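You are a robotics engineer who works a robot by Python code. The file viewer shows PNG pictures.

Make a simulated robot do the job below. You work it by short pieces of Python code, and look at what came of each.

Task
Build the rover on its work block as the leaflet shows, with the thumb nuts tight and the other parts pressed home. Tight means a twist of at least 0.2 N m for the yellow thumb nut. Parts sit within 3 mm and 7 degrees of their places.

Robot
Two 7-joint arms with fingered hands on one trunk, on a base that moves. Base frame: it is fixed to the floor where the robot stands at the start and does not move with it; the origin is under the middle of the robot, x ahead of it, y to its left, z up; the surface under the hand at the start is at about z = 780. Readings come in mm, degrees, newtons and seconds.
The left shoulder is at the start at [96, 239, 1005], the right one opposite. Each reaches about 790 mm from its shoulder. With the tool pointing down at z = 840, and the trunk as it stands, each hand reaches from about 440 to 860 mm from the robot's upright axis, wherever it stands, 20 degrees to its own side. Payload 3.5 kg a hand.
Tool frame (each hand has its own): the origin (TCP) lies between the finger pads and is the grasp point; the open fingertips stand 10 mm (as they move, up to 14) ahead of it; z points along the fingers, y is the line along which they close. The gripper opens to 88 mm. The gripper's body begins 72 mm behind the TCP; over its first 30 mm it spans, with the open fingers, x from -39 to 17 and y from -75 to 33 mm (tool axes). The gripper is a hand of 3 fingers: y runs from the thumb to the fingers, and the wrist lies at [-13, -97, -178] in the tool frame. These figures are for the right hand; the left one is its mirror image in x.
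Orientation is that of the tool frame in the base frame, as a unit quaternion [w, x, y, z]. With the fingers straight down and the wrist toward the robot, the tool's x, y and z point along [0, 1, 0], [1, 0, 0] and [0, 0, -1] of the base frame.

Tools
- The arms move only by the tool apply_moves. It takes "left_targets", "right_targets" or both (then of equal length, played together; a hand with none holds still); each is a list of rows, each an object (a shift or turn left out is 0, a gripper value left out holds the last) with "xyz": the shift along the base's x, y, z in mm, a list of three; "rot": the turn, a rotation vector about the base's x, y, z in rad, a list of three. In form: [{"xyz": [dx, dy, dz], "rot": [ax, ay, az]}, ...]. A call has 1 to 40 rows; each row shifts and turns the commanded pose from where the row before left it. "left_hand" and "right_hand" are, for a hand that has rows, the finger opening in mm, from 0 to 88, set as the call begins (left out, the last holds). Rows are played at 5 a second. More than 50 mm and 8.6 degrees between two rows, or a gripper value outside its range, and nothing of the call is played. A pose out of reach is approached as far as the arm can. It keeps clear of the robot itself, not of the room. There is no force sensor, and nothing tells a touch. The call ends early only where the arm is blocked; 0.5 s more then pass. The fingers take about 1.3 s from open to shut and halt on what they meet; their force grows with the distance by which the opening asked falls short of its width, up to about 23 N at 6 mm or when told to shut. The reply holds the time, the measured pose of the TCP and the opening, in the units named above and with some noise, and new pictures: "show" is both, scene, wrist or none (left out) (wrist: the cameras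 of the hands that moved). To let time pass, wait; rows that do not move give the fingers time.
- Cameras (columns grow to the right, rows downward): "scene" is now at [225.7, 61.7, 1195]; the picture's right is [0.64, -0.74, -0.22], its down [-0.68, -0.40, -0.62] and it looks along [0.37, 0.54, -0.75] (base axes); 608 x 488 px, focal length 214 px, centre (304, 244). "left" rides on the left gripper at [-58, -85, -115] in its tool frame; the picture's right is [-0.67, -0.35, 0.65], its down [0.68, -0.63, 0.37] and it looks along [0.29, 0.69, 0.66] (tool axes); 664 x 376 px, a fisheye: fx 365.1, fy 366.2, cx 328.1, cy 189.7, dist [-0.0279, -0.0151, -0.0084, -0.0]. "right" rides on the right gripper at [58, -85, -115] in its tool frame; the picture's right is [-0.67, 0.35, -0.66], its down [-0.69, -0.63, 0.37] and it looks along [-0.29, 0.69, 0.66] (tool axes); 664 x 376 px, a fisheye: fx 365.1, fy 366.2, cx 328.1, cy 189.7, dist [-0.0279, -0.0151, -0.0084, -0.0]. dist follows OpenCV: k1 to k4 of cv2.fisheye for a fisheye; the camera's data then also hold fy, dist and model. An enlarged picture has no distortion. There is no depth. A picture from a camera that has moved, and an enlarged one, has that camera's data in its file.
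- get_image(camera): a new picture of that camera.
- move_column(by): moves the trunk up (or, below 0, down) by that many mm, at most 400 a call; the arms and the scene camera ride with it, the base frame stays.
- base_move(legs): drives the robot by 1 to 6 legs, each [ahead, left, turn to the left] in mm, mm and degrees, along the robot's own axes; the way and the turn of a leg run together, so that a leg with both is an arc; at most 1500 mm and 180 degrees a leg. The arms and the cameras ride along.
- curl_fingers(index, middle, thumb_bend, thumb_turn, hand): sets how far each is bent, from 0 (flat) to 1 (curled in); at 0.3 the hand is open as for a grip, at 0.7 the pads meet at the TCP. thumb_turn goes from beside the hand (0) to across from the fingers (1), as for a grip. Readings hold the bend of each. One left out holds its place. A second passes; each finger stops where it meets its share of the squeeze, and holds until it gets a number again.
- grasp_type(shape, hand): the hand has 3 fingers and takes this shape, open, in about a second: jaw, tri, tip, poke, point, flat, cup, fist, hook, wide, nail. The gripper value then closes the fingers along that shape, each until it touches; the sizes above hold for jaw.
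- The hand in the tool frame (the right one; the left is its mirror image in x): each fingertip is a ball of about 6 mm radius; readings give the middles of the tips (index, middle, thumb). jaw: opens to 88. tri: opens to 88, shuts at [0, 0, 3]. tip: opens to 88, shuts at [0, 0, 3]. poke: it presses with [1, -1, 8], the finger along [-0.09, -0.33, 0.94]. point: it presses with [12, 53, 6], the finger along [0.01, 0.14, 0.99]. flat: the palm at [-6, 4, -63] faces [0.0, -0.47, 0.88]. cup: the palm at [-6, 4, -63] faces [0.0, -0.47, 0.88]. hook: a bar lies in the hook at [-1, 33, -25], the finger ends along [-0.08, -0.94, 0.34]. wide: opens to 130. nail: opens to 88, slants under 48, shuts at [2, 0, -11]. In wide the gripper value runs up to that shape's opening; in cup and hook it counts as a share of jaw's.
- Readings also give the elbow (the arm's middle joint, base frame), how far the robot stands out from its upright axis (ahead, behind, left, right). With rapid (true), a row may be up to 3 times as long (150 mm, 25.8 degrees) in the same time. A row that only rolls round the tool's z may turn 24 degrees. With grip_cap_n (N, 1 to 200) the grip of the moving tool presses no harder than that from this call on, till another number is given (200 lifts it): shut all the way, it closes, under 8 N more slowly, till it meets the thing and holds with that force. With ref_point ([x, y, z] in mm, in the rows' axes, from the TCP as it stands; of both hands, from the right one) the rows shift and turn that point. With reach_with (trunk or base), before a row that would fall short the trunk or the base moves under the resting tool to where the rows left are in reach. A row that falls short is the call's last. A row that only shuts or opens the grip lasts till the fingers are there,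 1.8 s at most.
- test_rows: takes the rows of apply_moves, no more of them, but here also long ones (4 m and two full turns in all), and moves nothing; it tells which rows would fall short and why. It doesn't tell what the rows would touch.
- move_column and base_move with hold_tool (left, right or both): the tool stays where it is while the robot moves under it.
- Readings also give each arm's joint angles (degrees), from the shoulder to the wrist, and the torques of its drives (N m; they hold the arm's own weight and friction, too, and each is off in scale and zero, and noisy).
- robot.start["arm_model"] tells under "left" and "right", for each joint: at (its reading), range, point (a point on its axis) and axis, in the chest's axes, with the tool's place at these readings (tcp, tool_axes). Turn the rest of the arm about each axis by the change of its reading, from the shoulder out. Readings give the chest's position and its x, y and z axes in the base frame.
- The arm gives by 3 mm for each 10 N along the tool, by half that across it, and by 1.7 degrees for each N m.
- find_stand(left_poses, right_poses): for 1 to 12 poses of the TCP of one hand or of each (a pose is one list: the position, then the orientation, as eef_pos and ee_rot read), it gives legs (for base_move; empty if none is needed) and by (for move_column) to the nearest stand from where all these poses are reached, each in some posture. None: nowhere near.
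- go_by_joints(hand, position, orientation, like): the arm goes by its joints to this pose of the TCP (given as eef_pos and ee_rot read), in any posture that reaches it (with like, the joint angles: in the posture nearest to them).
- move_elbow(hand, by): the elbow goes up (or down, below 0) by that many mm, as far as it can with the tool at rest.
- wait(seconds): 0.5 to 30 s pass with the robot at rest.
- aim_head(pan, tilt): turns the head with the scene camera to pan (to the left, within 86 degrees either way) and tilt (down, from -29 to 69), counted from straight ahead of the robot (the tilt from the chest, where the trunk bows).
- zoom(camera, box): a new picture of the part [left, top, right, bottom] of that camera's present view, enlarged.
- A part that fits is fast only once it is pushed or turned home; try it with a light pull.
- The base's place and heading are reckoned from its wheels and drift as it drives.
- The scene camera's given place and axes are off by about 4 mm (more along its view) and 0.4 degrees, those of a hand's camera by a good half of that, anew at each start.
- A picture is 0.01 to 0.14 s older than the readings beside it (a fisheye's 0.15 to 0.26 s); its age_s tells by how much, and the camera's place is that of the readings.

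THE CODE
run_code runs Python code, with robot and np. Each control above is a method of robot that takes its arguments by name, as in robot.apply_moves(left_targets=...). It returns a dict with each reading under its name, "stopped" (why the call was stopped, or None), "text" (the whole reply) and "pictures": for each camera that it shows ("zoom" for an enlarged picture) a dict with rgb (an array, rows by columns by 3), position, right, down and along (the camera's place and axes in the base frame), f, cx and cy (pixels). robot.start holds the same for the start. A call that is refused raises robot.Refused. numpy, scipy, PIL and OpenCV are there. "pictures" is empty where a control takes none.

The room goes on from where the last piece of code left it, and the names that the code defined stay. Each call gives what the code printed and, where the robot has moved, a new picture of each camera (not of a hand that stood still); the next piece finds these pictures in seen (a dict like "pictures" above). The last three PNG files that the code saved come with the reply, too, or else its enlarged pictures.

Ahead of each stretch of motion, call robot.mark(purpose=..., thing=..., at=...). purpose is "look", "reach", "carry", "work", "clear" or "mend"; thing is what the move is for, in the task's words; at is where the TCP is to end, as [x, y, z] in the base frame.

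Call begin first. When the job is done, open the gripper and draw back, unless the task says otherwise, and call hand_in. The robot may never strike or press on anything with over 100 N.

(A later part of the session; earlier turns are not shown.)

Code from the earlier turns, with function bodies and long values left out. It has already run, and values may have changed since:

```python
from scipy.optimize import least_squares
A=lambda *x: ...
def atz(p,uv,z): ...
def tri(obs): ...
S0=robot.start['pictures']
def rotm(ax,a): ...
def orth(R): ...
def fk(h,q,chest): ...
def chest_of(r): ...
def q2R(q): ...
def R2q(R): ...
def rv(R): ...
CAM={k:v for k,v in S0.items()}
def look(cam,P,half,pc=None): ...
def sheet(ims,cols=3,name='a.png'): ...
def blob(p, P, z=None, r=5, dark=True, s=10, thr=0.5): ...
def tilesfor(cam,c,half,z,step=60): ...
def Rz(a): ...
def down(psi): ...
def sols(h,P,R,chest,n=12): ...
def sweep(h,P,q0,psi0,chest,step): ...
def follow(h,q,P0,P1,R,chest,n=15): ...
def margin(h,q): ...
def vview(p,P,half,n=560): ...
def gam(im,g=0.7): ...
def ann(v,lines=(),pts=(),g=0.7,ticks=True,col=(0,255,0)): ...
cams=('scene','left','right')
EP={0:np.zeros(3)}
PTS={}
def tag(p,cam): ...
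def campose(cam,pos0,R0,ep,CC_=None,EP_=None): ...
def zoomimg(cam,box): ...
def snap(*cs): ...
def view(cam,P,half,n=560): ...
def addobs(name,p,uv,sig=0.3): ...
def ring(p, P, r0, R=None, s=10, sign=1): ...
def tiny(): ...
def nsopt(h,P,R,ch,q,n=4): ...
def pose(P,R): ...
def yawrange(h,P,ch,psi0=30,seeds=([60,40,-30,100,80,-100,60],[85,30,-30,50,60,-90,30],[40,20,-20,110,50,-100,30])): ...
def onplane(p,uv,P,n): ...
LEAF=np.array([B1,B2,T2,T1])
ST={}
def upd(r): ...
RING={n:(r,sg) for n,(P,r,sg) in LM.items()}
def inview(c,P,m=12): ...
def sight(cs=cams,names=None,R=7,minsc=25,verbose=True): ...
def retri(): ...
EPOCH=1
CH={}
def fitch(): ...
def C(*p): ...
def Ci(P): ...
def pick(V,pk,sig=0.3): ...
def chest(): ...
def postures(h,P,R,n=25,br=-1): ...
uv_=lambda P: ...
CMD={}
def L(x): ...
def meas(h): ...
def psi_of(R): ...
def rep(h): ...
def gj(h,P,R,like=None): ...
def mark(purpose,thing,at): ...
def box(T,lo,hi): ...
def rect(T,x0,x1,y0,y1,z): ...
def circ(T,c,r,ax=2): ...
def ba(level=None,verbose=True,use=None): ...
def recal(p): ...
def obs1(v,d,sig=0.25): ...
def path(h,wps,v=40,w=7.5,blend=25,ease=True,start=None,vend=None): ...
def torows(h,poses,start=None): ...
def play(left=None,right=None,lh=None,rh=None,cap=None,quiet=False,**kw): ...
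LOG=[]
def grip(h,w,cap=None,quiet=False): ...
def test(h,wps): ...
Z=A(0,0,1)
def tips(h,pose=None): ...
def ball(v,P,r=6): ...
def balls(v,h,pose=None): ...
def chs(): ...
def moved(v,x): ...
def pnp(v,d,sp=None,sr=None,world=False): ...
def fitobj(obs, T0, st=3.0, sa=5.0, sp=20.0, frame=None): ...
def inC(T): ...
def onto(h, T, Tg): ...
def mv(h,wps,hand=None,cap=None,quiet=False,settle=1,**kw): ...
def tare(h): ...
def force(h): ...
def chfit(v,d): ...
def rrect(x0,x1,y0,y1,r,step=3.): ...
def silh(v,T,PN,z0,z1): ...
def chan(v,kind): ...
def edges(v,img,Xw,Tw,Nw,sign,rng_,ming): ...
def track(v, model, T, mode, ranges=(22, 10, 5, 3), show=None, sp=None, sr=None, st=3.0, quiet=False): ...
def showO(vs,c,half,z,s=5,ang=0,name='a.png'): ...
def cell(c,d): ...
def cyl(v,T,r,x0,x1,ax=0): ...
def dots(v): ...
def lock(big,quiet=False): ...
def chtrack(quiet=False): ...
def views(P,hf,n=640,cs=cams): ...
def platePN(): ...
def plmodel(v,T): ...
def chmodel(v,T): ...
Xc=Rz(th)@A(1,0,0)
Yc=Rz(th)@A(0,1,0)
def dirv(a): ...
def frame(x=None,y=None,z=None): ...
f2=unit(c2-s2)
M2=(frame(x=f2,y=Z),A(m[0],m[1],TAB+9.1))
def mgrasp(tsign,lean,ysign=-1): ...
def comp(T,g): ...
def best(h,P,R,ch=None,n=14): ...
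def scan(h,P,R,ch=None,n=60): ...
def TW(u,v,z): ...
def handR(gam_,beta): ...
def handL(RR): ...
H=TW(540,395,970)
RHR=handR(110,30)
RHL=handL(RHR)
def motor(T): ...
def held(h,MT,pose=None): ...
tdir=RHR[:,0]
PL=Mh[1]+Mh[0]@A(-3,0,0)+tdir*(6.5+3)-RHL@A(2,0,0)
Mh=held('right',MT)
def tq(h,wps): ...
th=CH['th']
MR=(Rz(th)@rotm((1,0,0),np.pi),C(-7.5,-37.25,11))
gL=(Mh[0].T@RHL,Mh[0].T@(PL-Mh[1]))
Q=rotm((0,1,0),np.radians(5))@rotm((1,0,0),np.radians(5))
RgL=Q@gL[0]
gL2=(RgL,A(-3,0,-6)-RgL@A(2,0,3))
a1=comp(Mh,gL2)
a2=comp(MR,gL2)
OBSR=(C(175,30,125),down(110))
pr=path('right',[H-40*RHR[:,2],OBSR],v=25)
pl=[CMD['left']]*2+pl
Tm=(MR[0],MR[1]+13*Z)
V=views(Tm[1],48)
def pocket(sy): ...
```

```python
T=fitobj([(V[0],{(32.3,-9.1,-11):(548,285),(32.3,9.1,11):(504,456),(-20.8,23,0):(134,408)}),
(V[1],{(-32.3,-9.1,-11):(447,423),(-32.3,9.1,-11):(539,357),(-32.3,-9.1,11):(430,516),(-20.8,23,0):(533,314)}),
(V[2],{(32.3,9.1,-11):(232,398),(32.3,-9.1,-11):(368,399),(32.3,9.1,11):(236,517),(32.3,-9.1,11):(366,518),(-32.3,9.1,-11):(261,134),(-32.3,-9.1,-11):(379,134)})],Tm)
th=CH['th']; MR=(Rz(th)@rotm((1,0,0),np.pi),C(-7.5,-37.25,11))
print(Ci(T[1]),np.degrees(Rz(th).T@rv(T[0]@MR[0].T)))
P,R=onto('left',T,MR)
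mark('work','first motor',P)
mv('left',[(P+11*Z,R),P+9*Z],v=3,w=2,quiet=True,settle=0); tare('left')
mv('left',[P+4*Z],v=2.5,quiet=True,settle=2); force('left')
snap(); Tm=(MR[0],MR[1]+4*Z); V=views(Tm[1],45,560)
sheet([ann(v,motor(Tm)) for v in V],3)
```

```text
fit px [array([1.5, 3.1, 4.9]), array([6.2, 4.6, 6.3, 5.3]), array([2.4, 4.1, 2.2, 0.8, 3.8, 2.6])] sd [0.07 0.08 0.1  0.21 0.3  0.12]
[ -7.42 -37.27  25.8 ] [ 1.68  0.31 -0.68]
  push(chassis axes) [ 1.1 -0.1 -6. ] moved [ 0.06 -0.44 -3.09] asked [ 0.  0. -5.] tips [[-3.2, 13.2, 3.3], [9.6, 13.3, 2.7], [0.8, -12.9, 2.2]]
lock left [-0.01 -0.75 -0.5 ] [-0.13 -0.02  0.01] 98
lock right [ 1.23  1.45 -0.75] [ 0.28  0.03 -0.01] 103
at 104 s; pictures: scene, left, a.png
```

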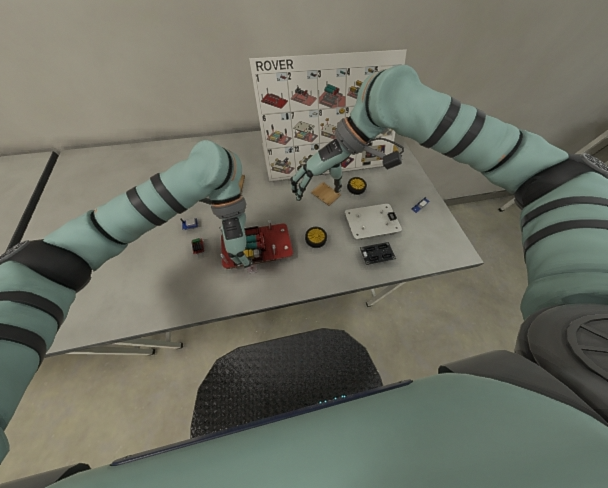

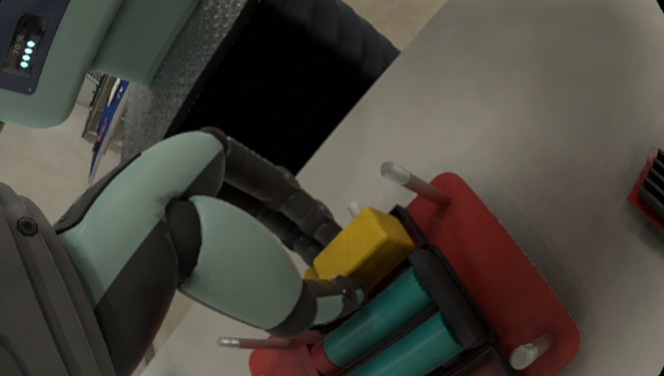

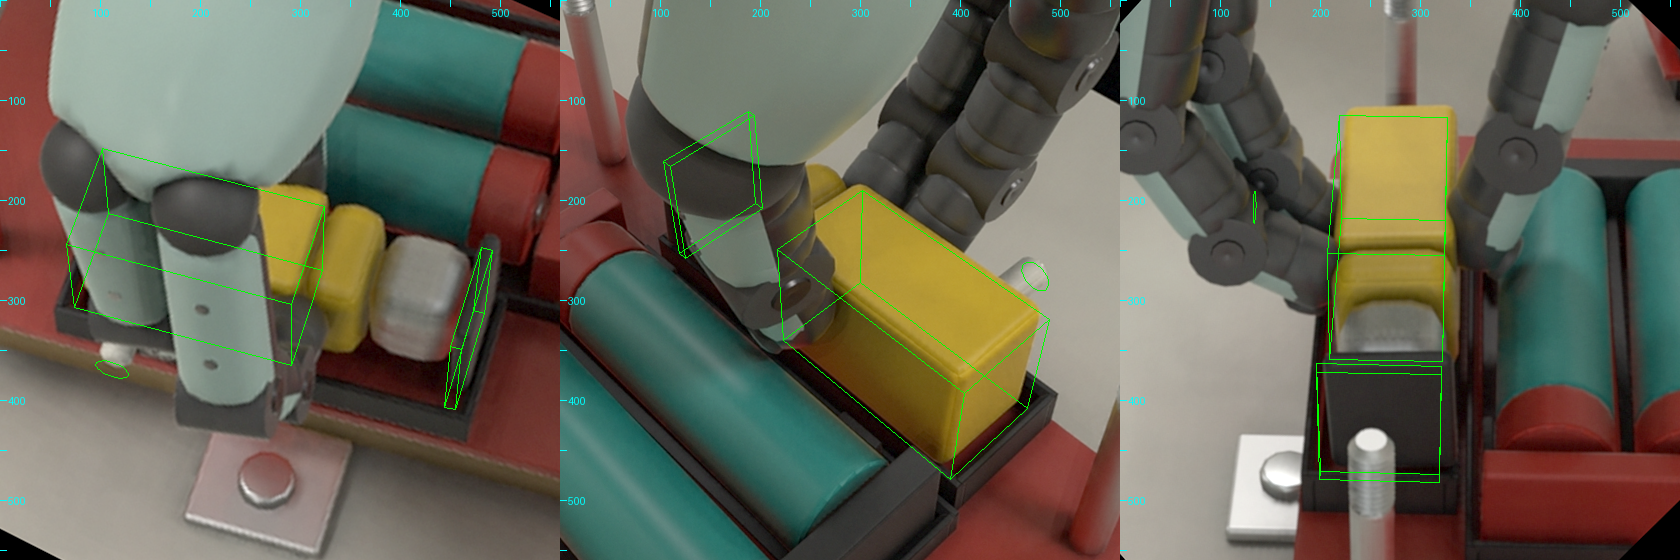

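```python
T=fitobj([(V[0],{(32.3,-9.1,-11):(497,237),(32.3,9.1,11):(452,400),(-20.8,23,0):(118,353)}),
(V[1],{(-32.3,-9.1,-11):(400,380),(-32.3,9.1,-11):(482,310),(-32.3,-9.1,11):(385,466),(-20.8,23,0):(471,270)}),
(V[2],{(32.3,9.1,-11):(205,362),(32.3,-9.1,-11):(329,364),(32.3,9.1,11):(212,468),(32.3,-9.1,11):(335,468),(-32.3,9.1,-11):(225,106),(-32.3,-9.1,-11):(337,106)})],Tm)
print(Ci(T[1]),np.degrees(Rz(th).T@rv(T[0]@MR[0].T)))
for r in LOG[-3:]:
    p,R_,J,_=fk('left',r['left_joint angles'],chest_of(r)); print(Ci(p),np.degrees(Rz(th).T@rv(R_@a2[1].T)),Ci(r['left_eef_pos']))
print(Ci(CMD['left'][0]),np.degrees(Rz(th).T@rv(CMD['left'][1]@a2[1].T)))
tiny()
```

```text
fit px [array([1.3, 9.2, 2.9]), array([1.8, 3.8, 7.6, 0.6]), array([1.3, 1. , 2.7, 5.2, 4.2, 4. ])] sd [0.07 0.09 0.11 0.22 0.31 0.13]
[ -7.21 -35.86  17.97] [1.31 0.75 0.  ]
[-12.52 -40.57  35.03] [0.03 0.22 0.07] [-14.38 -37.72  32.08]
[-11.68 -39.59  29.52] [-1.72  0.12  0.67] [-12.87 -37.1   26.58]
[-11.62 -40.04  26.43] [-1.63  0.01  0.66] [-12.28 -37.53  23.98]
[-12.7  -37.4   21.98] [-1.68 -0.31  0.68]
at 104 s; pictures: a.png
```

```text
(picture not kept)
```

```python
mark('mend','first motor',P)
P=P-1.7*Yc-0.4*Xc
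mv('left',[CMD['left'][0]+3.5*Z,P+7.5*Z],v=2.5,quiet=True,settle=0,blend=0); force('left')
mv('left',[P+3*Z],v=2,quiet=True,settle=2); force('left')
snap(); Tm=(MR[0],MR[1]+4*Z); V=views(Tm[1],45,560)
sheet([ann(v,motor(Tm)) for v in V],3)
```

```text
push(chassis axes) [-0.1 -0.3 -0.3] moved [-1.21 -2.08 -1.7 ] asked [-0.39 -1.7  -1.5 ] tips [[-3.2, 13.2, 3.3], [9.6, 13.3, 2.7], [0.8, -12.9, 2.2]]
  push(chassis axes) [ 1.7 -0.3 -2.1] moved [-2.06 -1.5  -5.37] asked [-0.39 -1.7  -6.  ] tips [[-3.2, 13.2, 3.3], [9.6, 13.3, 2.7], [0.8, -12.9, 2.2]]
lock left [ 1.27  1.72 -0.13] [-0.12 -0.07 -0.05] 101
lock right [ 1.17  1.53 -1.05] [ 0.28  0.09 -0.09] 113
at 106 s; pictures: scene, a.png
```

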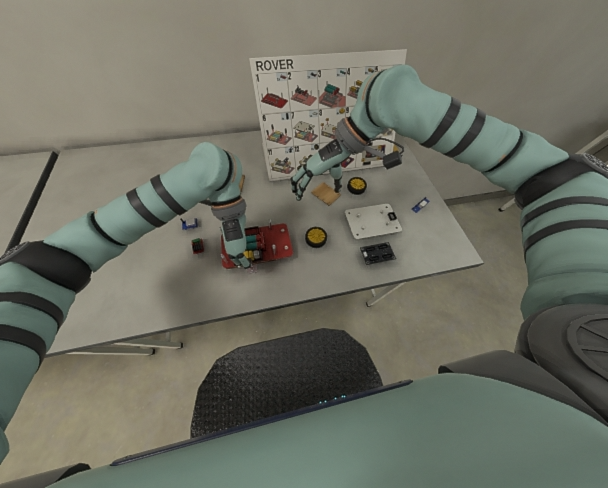

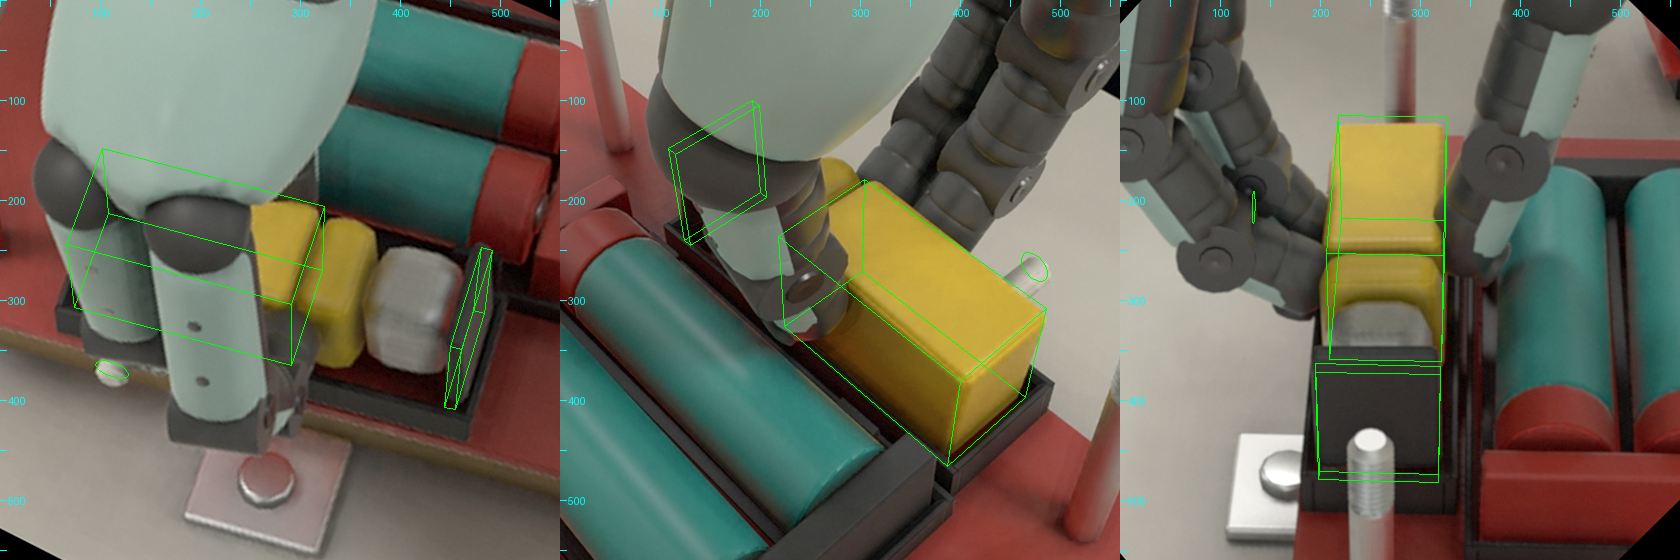

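```python
mark('work','first motor',P)
for dz in (-1,-5):
    mv('left',[P+dz*Z],v=2,quiet=True,settle=0 if dz>-5 else 2); force('left')
snap(); V=views(MR[1],45,560)
sheet([ann(v,motor(MR)) for v in V],3)
```

```text
push(chassis axes) [ 3.3 -0.9 -7.1] moved [-0.29 -1.52 -6.77] asked [ -0.39  -1.7  -10.  ] tips [[-2.6, 11.7, 2.5], [10.7, 12.9, 1.8], [1.1, -13.2, 1.7]]
  push(chassis axes) [  1.8  -1.4 -10.8] moved [  0.88  -1.54 -11.17] asked [ -0.39  -1.7  -14.  ] tips [[-6.0, 12.8, 2.9], [9.1, 13.0, 2.8], [0.3, -12.6, 1.3]]
lock left [1.05 1.18 0.24] [ 0.03  0.11 -0.14] 101
lock right [ 0.28  2.11 -0.73] [ 0.26  0.04 -0.11] 124
at 107 s; pictures: scene, left, a.png
```

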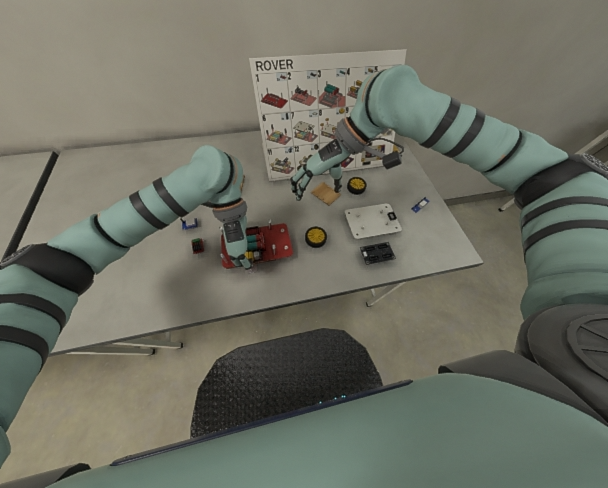

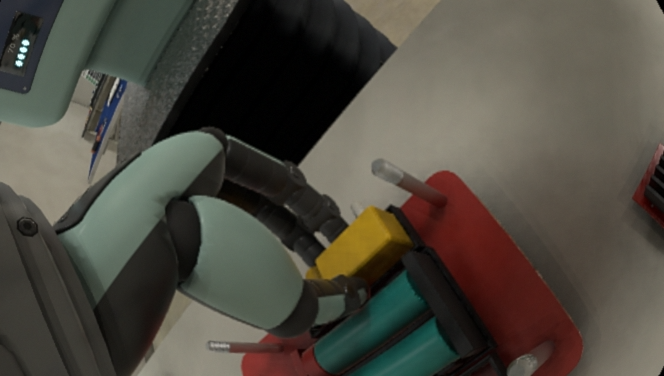

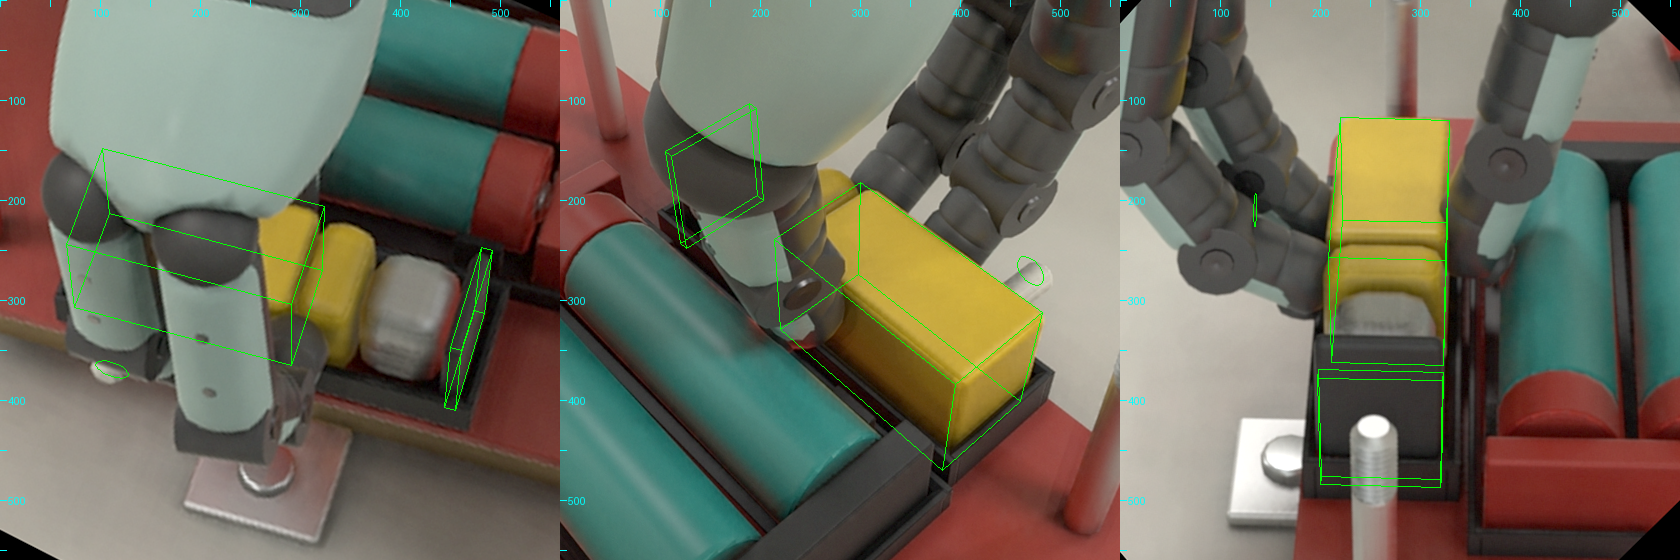

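```python
V=views(C(24,-37,10),20,700,cs=('scene','right'))
sheet([ann(v,g=0.42) for v in V],3)
```

```text
lock right [ 0.53  2.18 -0.64] [ 0.24  0.1  -0.11] 108
at 107 s; pictures: a.png
```

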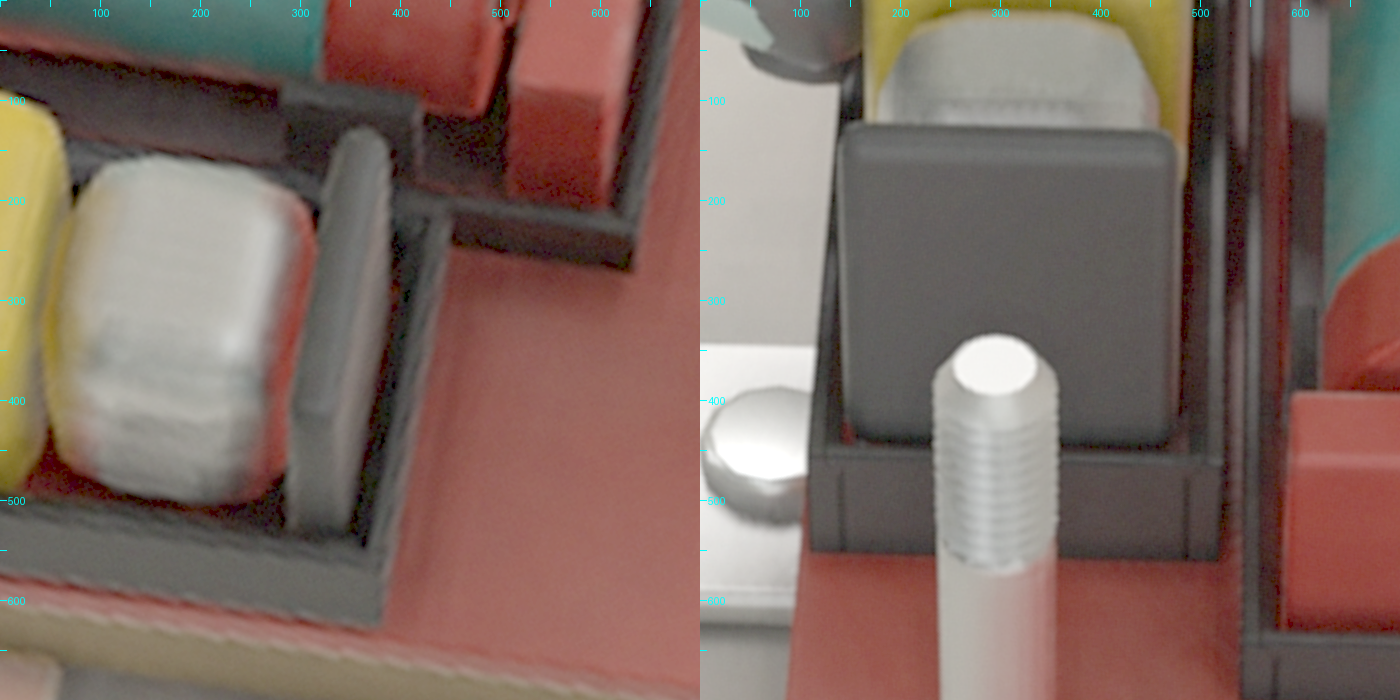

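```python
mv('left',[P-1*Z],v=4,quiet=True,settle=0); grip('left',24,quiet=True)
offL=P-comp(MR,gL2)[0]; print(Rz(th).T@offL)
Rq=CMD['left'][1]; Pq=C(6,-37.25,22+6)+offL*A(1,1,0)-Rq@A(1,0,3)
mv('left',[P+14*Z,Pq+11*Z],v=8,quiet=True,settle=0); grip('left',3,cap=200,quiet=True); print(ST['left_fingertips'])
mv('left',[Pq+8*Z],v=3,quiet=True,settle=0); tare('left')
for dz in (2,-3):
    mv('left',[Pq+dz*Z],v=2.5,quiet=True,settle=0 if dz>-3 else 2); force('left')
snap(); V=views(MR[1]+5*Z,45,560)
sheet([ann(v,motor(MR)) for v in V],3)
```

```text
[-0.34 -1.59 -1.82]
[[-4.5, 5.2, 2.0], [9.5, 5.7, 3.3], [0.2, -5.4, 1.4]]
  push(chassis axes) [-0.5  0.1  0.2] moved [-0.23 -0.59 -6.08] asked [ 0.  0. -6.] tips [[-4.8, 6.9, 2.8], [9.1, 7.1, 3.4], [0.5, -7.8, 2.9]]
  push(chassis axes) [-1.3 -0.4 -6.8] moved [ 0.2   0.44 -8.2 ] asked [  0.   0. -11.] tips [[-4.8, 6.9, 2.8], [9.1, 7.1, 3.4], [0.5, -7.8, 2.9]]
lock left [0.84 0.24 0.34] [-0.04  0.07  0.61] 106
lock right [1.64 1.57 0.77] [ 0.16 -0.12  0.59] 109
at 115 s; pictures: scene, left, a.png
```

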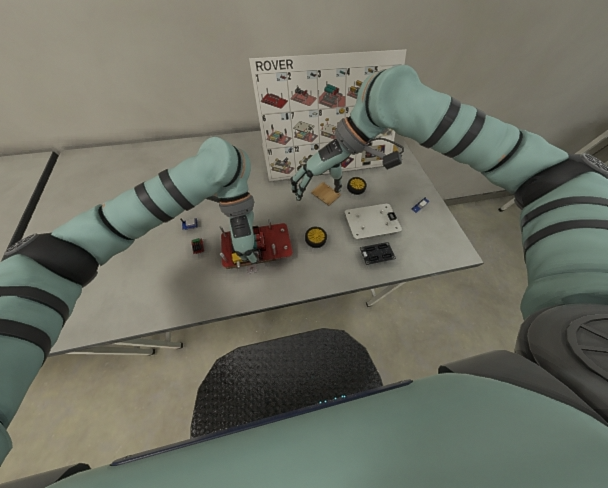

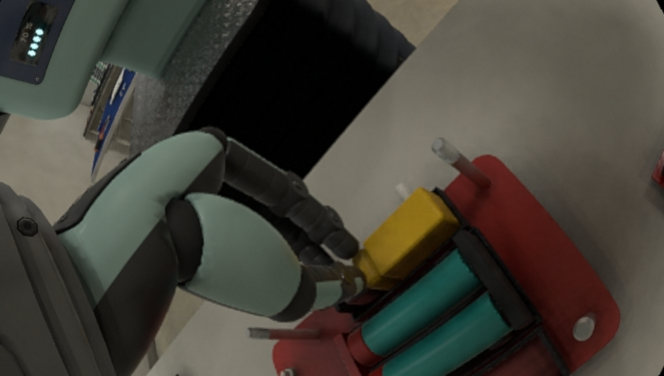

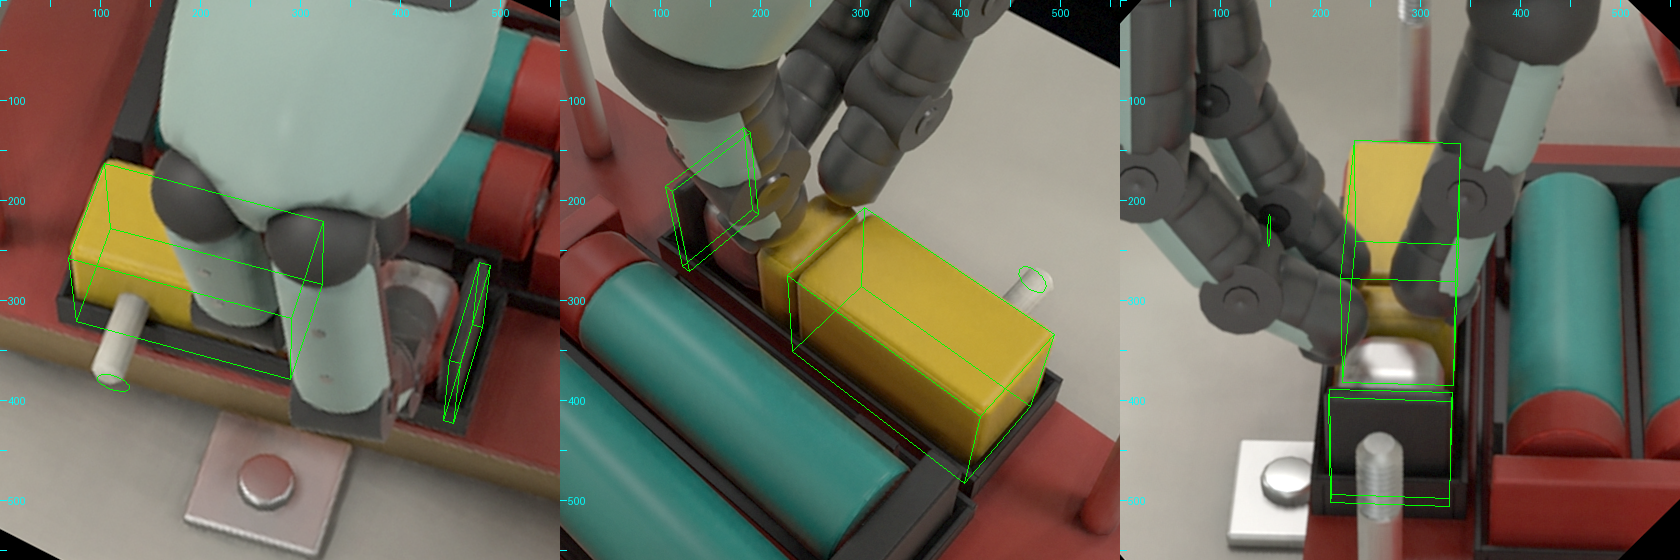

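```python
mv('left',[Pq-6.5*Z],v=2,quiet=True,settle=0); force('left')
mark('clear','first motor',Pq+90*Z)
mv('left',[Pq+70*Z,(a1[0]+70*tdir,RHL)],blend=40)
snap(); chtrack(); th=CH['th']; MR=(Rz(th)@rotm((1,0,0),np.pi),C(-7.5,-37.25,11))
V=views(MR[1]+5*Z,45,560,cs=('scene','right'))
sheet([ann(v,motor(MR)) for v in V],3)
# stand for the far motor
Rg2=down(np.degrees(np.arctan2(-f2[1],-f2[0]))); G2=M2[1]+3*Z
print(uv_(G2),uv_(LEAF.T).T.round(),ST['robot x, y, heading'])
c0=chest()
for du,dv,dh in [(40,-120,0),(60,-150,0),(60,-200,0),(80,-200,0),(40,-200,10),(40,-250,10)]:
    o=A(ST['robot x, y, heading'][:2]+[0]); ch=(Rz(dh)@(c0[0]-o)+o+TW(du,dv,0),Rz(dh)@c0[1])
    print(du,dv,dh,best('right',G2,Rg2,ch,10))
```

```text
push(chassis axes) [ -0.    0.5 -13.1] moved [ 0.58  0.71 -9.39] asked [  0.    0.  -14.5] tips [[-4.8, 6.9, 2.8], [9.1, 7.1, 3.4], [-0.1, -9.5, 2.1]]
left t 119.9 at [ 353.1  591.4 1035.9] err [ 0.05 -0.64  0.07] rot [-0.27  0.15 -0.14] w 3.3 q [ 64  41 -31 103 122 -70 -12] elb [  88.  899. 1014.] trunk -197.0
chassis shift [0.22 2.   0.  ] -0.76 97
lock right [ 2.23  1.51 -0.44] [0.18 0.09 0.1 ] 113
[778.41 -44.77 793.6 ] [[ 729.  421.  779.]
 [ 736.  -14.  779.]
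 [ 809.  -13. 1065.]
 [ 885.  423. 1048.]] [-97.3, 440.7, 20.0]
40 -120 0 [(52, [67, 55, -63, 55, 90, -46, 20], 1044), (28, [86, 5, 107, 55, 118, 69, 95], 1037)]
60 -150 0 [(64, [60, 56, -53, 67, 77, -52, 33], 1026), (18, [73, -4, 79, 67, 131, 82, 101], 975)]
60 -200 0 [(68, [55, 47, -39, 70, 66, -64, 39], 986), (12, [72, -11, 74, 71, 131, 82, 107], 967)]
80 -200 0 [(37, [44, 15, 13, 77, 41, -90, 17], 890), (19, [69, 60, -72, 78, -133, 47, -152], 1061)]
40 -200 10 [(65, [38, 43, -7, 76, 59, -77, 32], 933), (27, [74, 71, -87, 77, -122, 35, -145], 1103)]
40 -250 10 [(65, [42, 44, -18, 78, 58, -76, 43], 945), (17, [60, -6, 61, 79, 137, 89, 116], 923)]
at 120 s; pictures: scene, left, a.png
```

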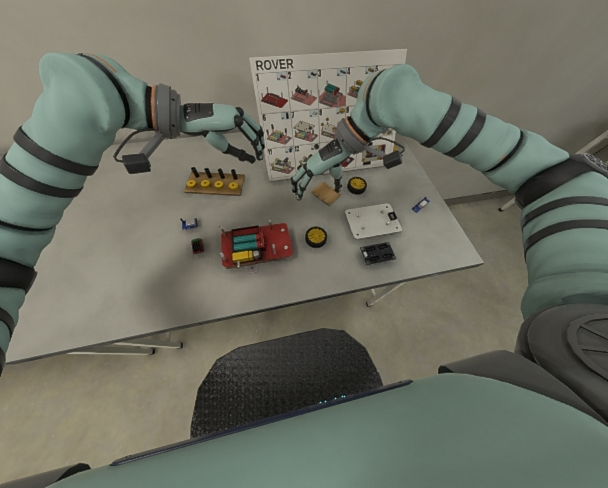

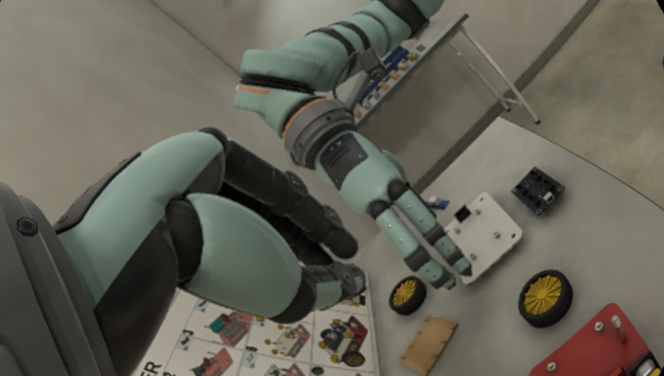

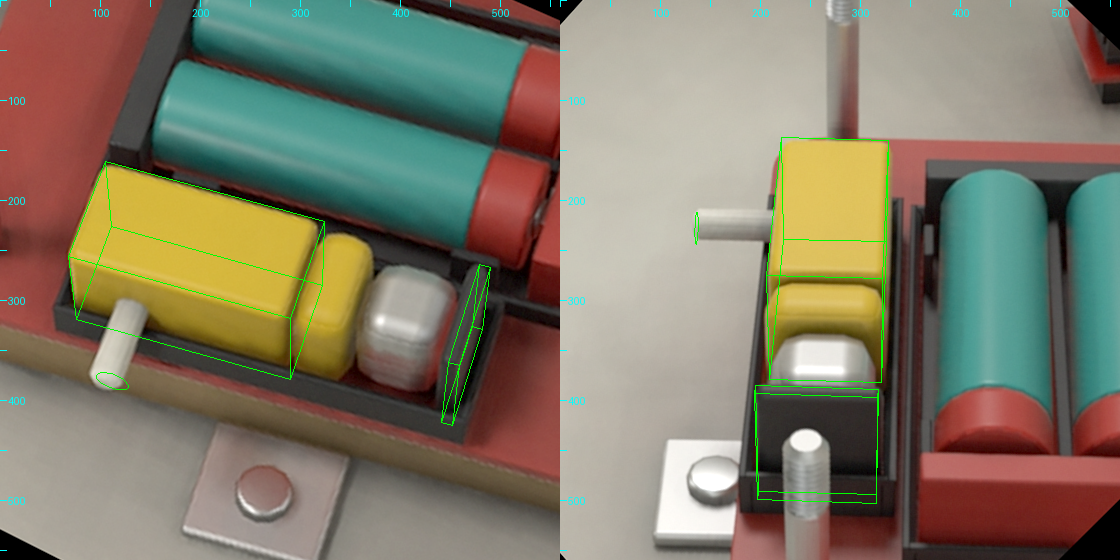

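```python
print(CH); sc=CAM['scene']
for z in (900,780,700,600,300): print(z,uv_(atz(sc,(320,328),z)).round(),uv_(atz(sc,(240,346),z)).round())
print('edge',uv_(atz(sc,(300,302),781)).round(),'robot',uv_(A(ST['robot x, y, heading'][:2]+[0])),'cam',uv_(sc['position']))
s0=tag(dict(S0['scene']),'scene'); s0['ep']=0; recal(s0)
LF=[]
for u0,u1 in [((264,190),(271,179)),((399,196),(391,167)),((420,53),(408,49)),((254,82),(251,57))]:
    X,r=tri([(s0,u0),(sc,u1)]); LF.append(X); print(uv_(X).round(),r)
LEAF=np.array(LF)
a=zoomimg('left',[280,0,560,200]); b=zoomimg('right',[0,0,330,250]); sheet([gam(a['rgb']),gam(b['rgb'])])
```

```text
{'th': np.float64(-70.62240812319794), 'o': array([292.82, 627.07, 811.02])}
900 [251. 375. 900.] [252. 513. 900.]
780 [261. 359. 780.] [262. 539. 780.]
700 [268. 349. 700.] [269. 556. 700.]
600 [277. 336. 600.] [278. 578. 600.]
300 [303. 297. 300.] [305. 643. 300.]
edge [328. 392. 781.] robot [ 59.3 447.4   0. ] cam [ 216.38  426.11 1298.76]
[714. 405. 796.] [3.04 3.04]
[716.  -9. 788.] [4.87 4.87]
[ 865.   -9. 1048.] [0.09 0.09]
[ 861.  406. 1051.] [0.5 0.5]
at 120 s; pictures: a.png
```

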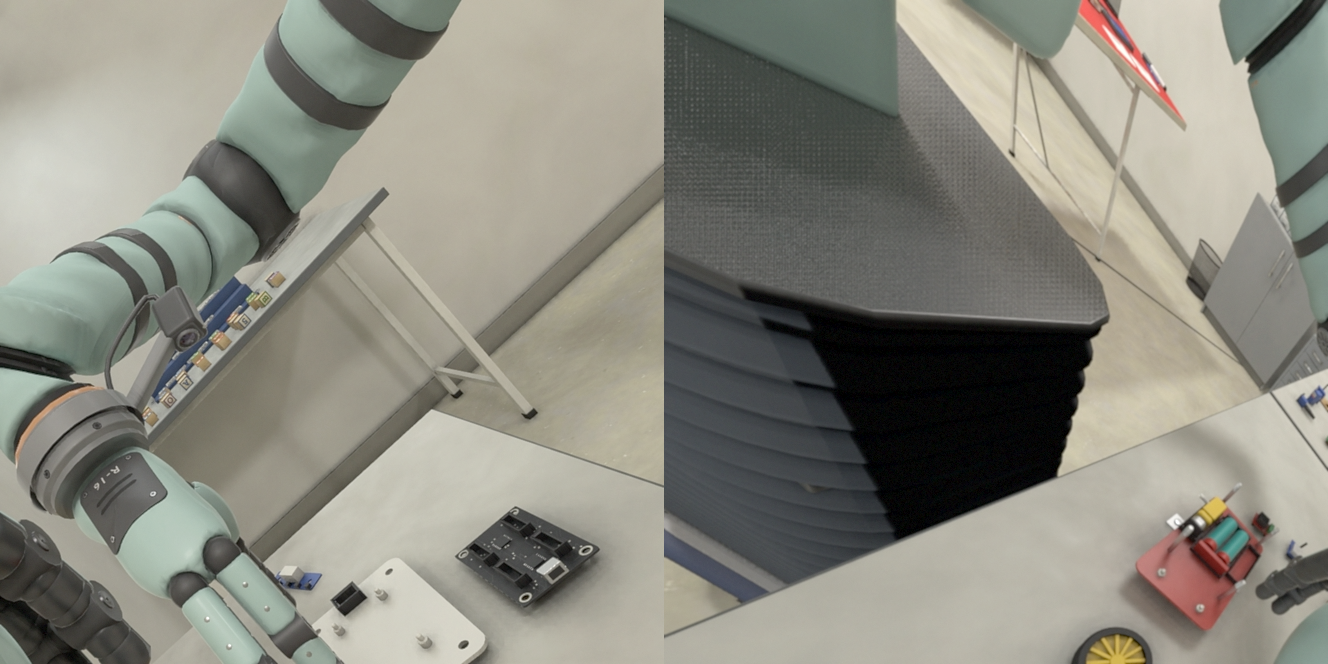

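```python
def chest_at(by):
    # by: trunk height from the present one; read at 0 and -100
    t=-by/100.; p=A(26.7,3,1119)*(1-t)+A(71.8,3,1009.4)*t; b=np.radians(10.2*(1-t)+19.06*t)
    x,y,hd=ST['robot x, y, heading']; return Rz(hd)@p+A(x,y,0),Rz(hd)@rotm((0,1,0),b)
print(chest_at(0)[0],chest()[0])
def g2(lean): 
    R=rotm(-f2,np.radians(lean))@Rg2; return M2[1]+1*Z-R@A(-1.5,0,3),R
print(uv_(g2(15)[1][:,2]))
for by in (-80,-110,-140):
    for lean in (0,12,20): print(by,lean,best('right',*g2(lean),chest_at(by),10))
print(tq('right',[(TW(640,-70,900),g2(15)[1]),g2(15)[0]+30*Z,g2(15)[0]]))
V=[view('scene',M2[1],70)]; sheet([ann(v,motor(M2)) for v in V])
```

```text
[ -73.24  452.65 1119.  ] [ -71.8  447.5 1119.7]
[-0.03  0.26 -0.97]
-80 0 [(31, [80, 62, -54, 33, 113, -61, -8], 994), (14, [81, 34, 58, 33, 150, 86, 108], 952)]
-80 12 []
-80 20 []
-110 0 [(42, [75, 41, 31, 44, 51, -96, -5], 898), (13, [113, 68, -133, 45, -28, 42, 132], 1055)]
-110 12 [(3, [94, 64, -89, 21, 161, -68, -18], 991), (19, [92, 43, 81, 22, 131, 92, 104], 967)]
-110 20 []
-140 0 [(10, [118, 76, -122, 52, 153, -45, -14], 1036), (41, [94, 29, 74, 53, 123, 105, 91], 903)]
-140 12 [(34, [90, 41, 62, 36, 31, -107, -9], 912), (34, [85, 70, -45, 36, -100, 77, 136], 947)]
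-140 20 [(10, [98, 63, -86, 13, -58, 81, 119], 961)]
right hand would fall short: row 2, 3 (row 2: the arm is stretched; short by 84.0 mm and 0.0 degrees; the last pose is in reach with the trunk moved b
at 120 s; pictures: scene, a.png
```

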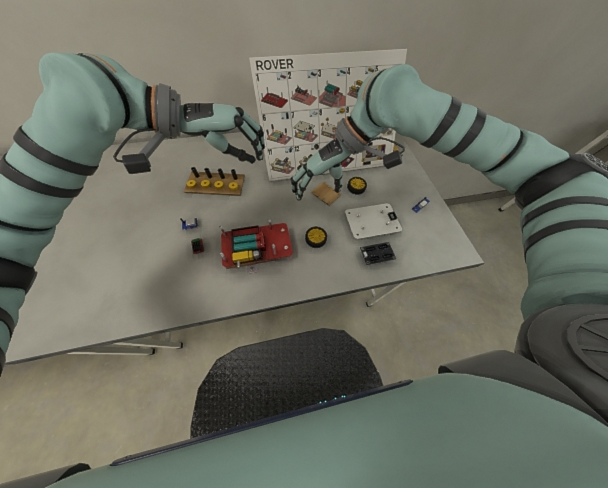

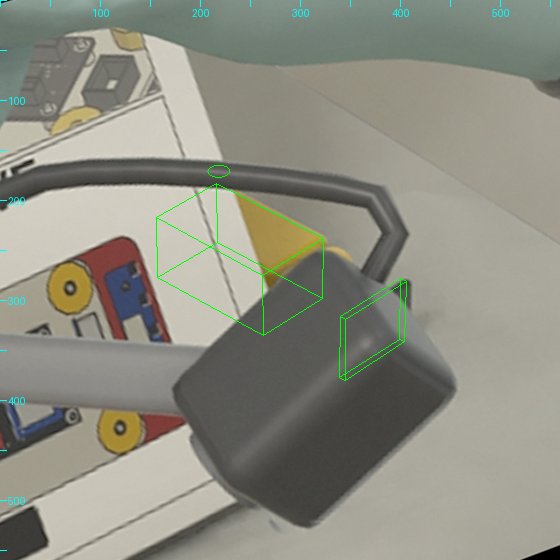

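```python
def basemove(legs,**kw):
    global EPOCH
    x0,y0,h0=ST['robot x, y, heading']; r=upd(robot.base_move(legs=legs,**kw)); x1,y1,h1=ST['robot x, y, heading']
    Q=Rz(h1-h0)
    for h in CMD:
        if kw.get('hold_tool') in (h,'both'): continue
        P,R=CMD[h]; CMD[h]=(Q@(P-A(x0,y0,0))+A(x1,y1,0),Q@R)
    EPOCH+=1; EP[EPOCH]=np.zeros(3); print(ST['robot x, y, heading'],uv_(A(x1,y1,0))); rep('left'); rep('right')
def shiftworld(d,a):
    # all stored places move by d and a (about 300,400), as the base's drift shows
    Q=Rz(a); f=lambda P:Q@(P-A(300,400,0))+A(300+d[0],400+d[1],0)
    for n in PTS: PTS[n]=f(PTS[n])
    for e in EP:
        if e!=EPOCH: t=Q@A(EP[e][0],EP[e][1],0); EP[e]=A(t[0]+d[0],t[1]+d[1],EP[e][2]+a)
    CH['o']=f(CH['o']); CH['th']+=a; return f,Q
def relocate(R=10,names=None,cs=('scene',)):
    # finds the landmarks anew and moves the stored world onto them
    X=[];Y=[]
    for c in cs:
        for n in names or RING:
            P=PTS[n]; r,sg=RING[n]
            if not inview(c,P): continue
            p=look(c,P,r+R+4); u,x,sc=ring(p,P,r,R=r+R+1,sign=sg)
            if sc>22 and np.abs(x-P).max()<R-.5: X.append(P);Y.append(x)
    X=A(X);Y=A(Y); f=lambda x:((X-A(300,400,0))@Rz(x[2]).T+A(300+x[0],400+x[1],0)-Y)[:,:2].ravel()
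    s=least_squares(f,np.zeros(3),loss='soft_l1',f_scale=.5); print('drift',s.x,len(X),np.abs(s.fun).reshape(-1,2).max(1).round(1)); return shiftworld(s.x[:2],s.x[2])
mark('reach','second motor',G2)
basemove([[25,-190,0]])
upd(robot.wait(seconds=0.5)); snap()
f,Q=relocate(); M2=(Q@M2[0],f(M2[1])); f2=Q@f2; Rg2=Q@Rg2; LEAF=A([f(p) for p in LEAF]); chtrack()
V=[view('scene',M2[1],70)]; sheet([ann(v,motor(M2)+[list(LEAF)]) for v in V])
```

```text
[-12.1, 261.7, 19.9] [ 78.14 250.06   0.  ]
left t 121.9 at [ 441.8  416.3 1034.9] err [ 3.29  4.04 -0.93] rot [-0.03  0.08 -0.  ] w 3.3 q [ 64  41 -31 103 122 -70 -12] elb [ 177.  726. 1014.] trunk -198.0
right t 121.9 at [470.1 298.9 935.1] err [ 5.51  6.25 -0.92] rot [ 0.    0.   -0.09] w 75.1 q [ 66  62 -46 109 126 -82 -12] elb [ 416.  -54. 1071.] trunk -198.0
drift [-0.38 -0.99  0.08] 12 [0.1 0.1 0.1 0.1 0.  0.1 0.  0.  0.3 0.4 0.1 0. ]
chassis shift [-0.2   0.06 -0.  ] -0.13 101
at 122 s; pictures: scene, right, left, a.png
```

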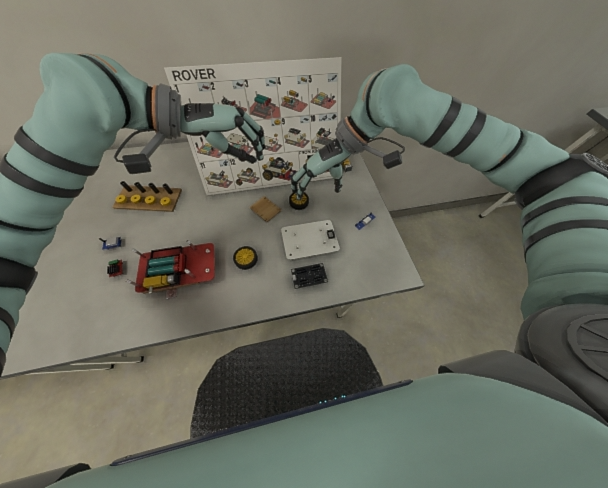

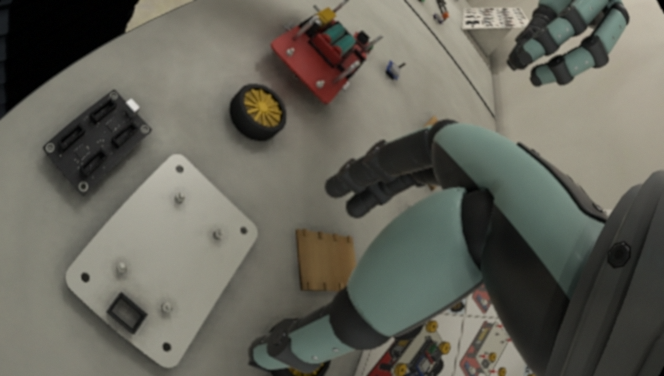

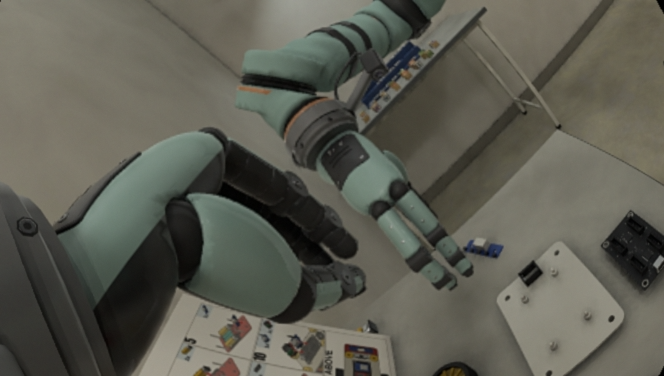

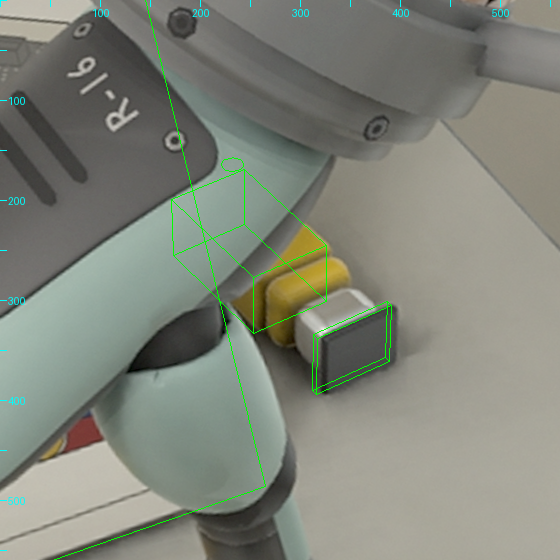

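```python
def sync(h):
    est=[]; P,R=CMD[h]; tp=A(ST[h+'_fingertips'])@R.T
    for d in (0.1,0.3,0.5,0.7,0.9):
        r=robot.test_rows(**{h+'_targets':[{'xyz':[d,d,d]}]}); k=[k for k in r if 'fingertips' in k][0]
        est.append((A(r[k])-tp).mean(0)-d)
    P2=np.mean(est,0); print('sync',h,P2-P,'read',meas(h)[0]-P2); CMD[h]=(P2,R)
sync('left'); sync('right'); print(ST['robot x, y, heading'])
G2,R2=g2(12)
pre=G2+85*Z+TW(-70,-25,0)
print(tq('right',[(TW(600,-20,930),R2),pre,G2+35*Z+TW(0,-8,0),G2]))
mark('reach','second motor',G2)
mv('right',[(TW(600,-30,925),R2),pre],hand=78,blend=50,settle=2)
snap()
V=[view(c,M2[1]+10*Z,75,640) for c in ('scene','right')]
sheet([ann(v,motor(M2)+[list(LEAF)]) for v in V])
```

```text
sync left [ 3.15  4.98 -0.41] read [0.53 0.27 0.59]
sync right [ 4.14  6.46 -0.82] read [-0.03 -0.9   1.5 ]
[-12.2, 261.9, 19.9]
every row is in reach
right t 126.5 at [687.4 176.5 880.3] err [-1.63 -0.62  0.45] rot [ 0.03 -0.05  0.18] w 77.4 q [ 59  68 -47  83  94 -58  38] elb [ 397.  -91. 1066.] trunk -198.0
at 127 s; pictures: scene, right, a.png
```

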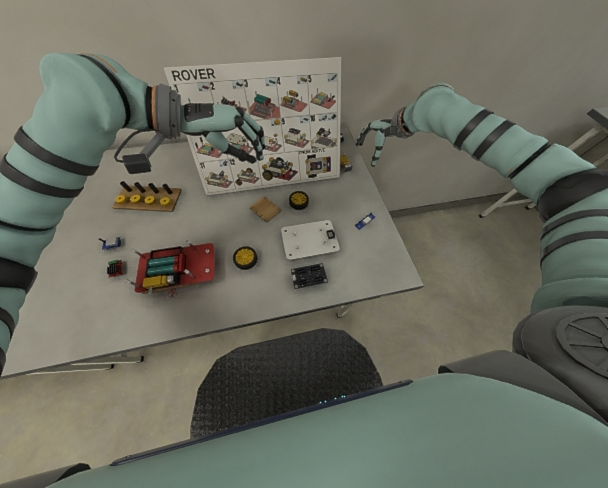

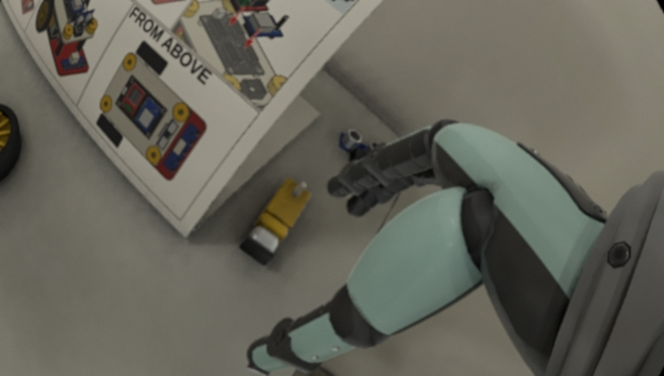

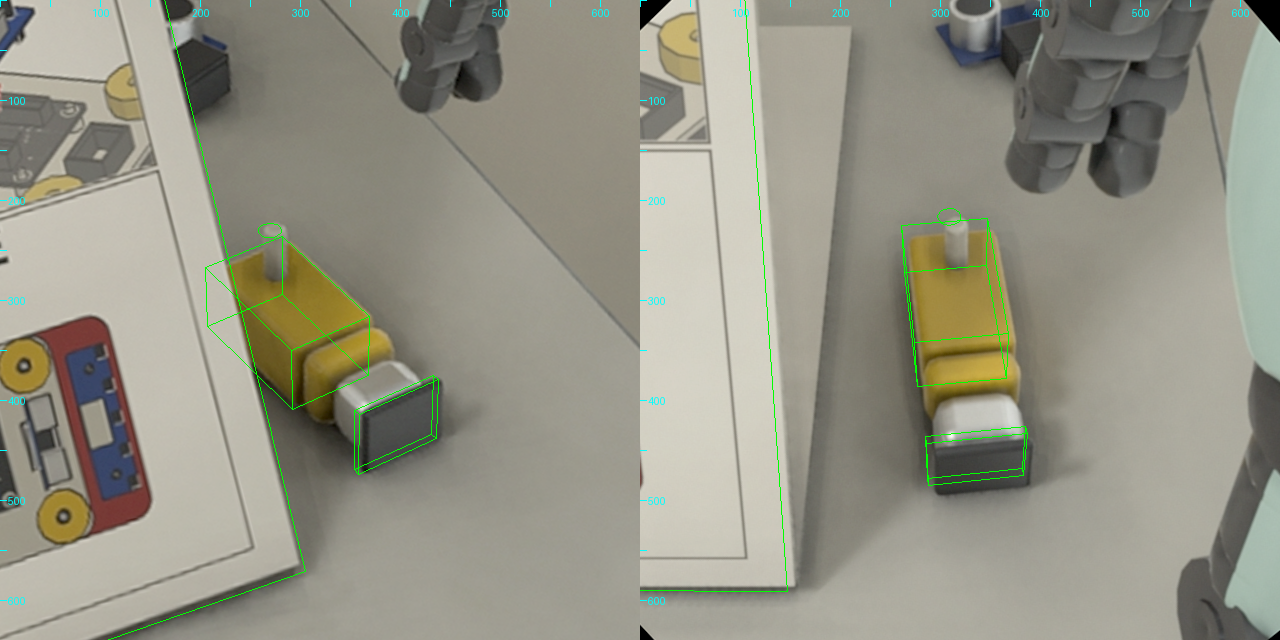

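```python
M2=(M2[0],M2[1]+TW(-0.5,-1.2,-0.7)); G2,R2=g2(12); G2=G2+0.7*Z
mv('right',[G2+38*Z+TW(0,-8,0),G2],v=25,blend=15,settle=0,quiet=True); grip('right',50,cap=15); print(ST['right_fingertips'])
MT=(R2.T@M2[0],R2.T@(M2[1]-G2)+A(0,-0.5,0)); print(MT)
H=TW(550,270,975); RHR=handR(110,24); Mh=held('right',MT,(H,RHR)); tdir=Mh[0][:,2]; print(tdir)
th=CH['th']; ML=(Rz(th),C(-7.5,37.25,11))
RgL=rotm((1,0,0),np.radians(-5))@frame(y=A(0,1,0),z=A(0,0,-1)); gL2=(RgL,A(0,0,6.5)-RgL@A(2,0,3))
a1=comp(Mh,gL2); a2=comp(ML,gL2); print(Rz(th).T@a2[1])
print(tq('left',[(a1[0]+50*tdir,a1[1]),a1[0],a1[0]+40*tdir,(a2[0]+80*Z,a2[1]),a2[0]]))
wp=[G2+45*Z+TW(0,-12,0),G2+110*Z+TW(-110,-20,0),(H,RHR)]; print(tq('right',wp))
snap('right'); sheet([ann(view('right',M2[1],50),motor(M2))])
```

```text
right t 130.0 at [746.2 222.4 795. ] err [-0.   -0.85  0.15] rot [-0.13 -0.07  0.03] w 61.5 q [ 64  46 -47  50  92 -52  18] elb [ 426.    8. 1016.] trunk -198.0
[[5.3, 36.9, 3.8], [-9.0, 36.6, 3.2], [0.5, -35.3, 3.1]]
(array([[ 0.  ,  0.21,  0.98],
       [-1.  , -0.  , -0.  ],
       [ 0.  , -0.98,  0.21]]), array([-1.85, -0.5 ,  4.66]))
[-0.2   0.55  0.81]
[[-1.   -0.    0.  ]
 [-0.    1.   -0.09]
 [ 0.   -0.09 -1.  ]]
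every row is in reach
every row is in reach
at 130 s; pictures: scene, right, a.png
```

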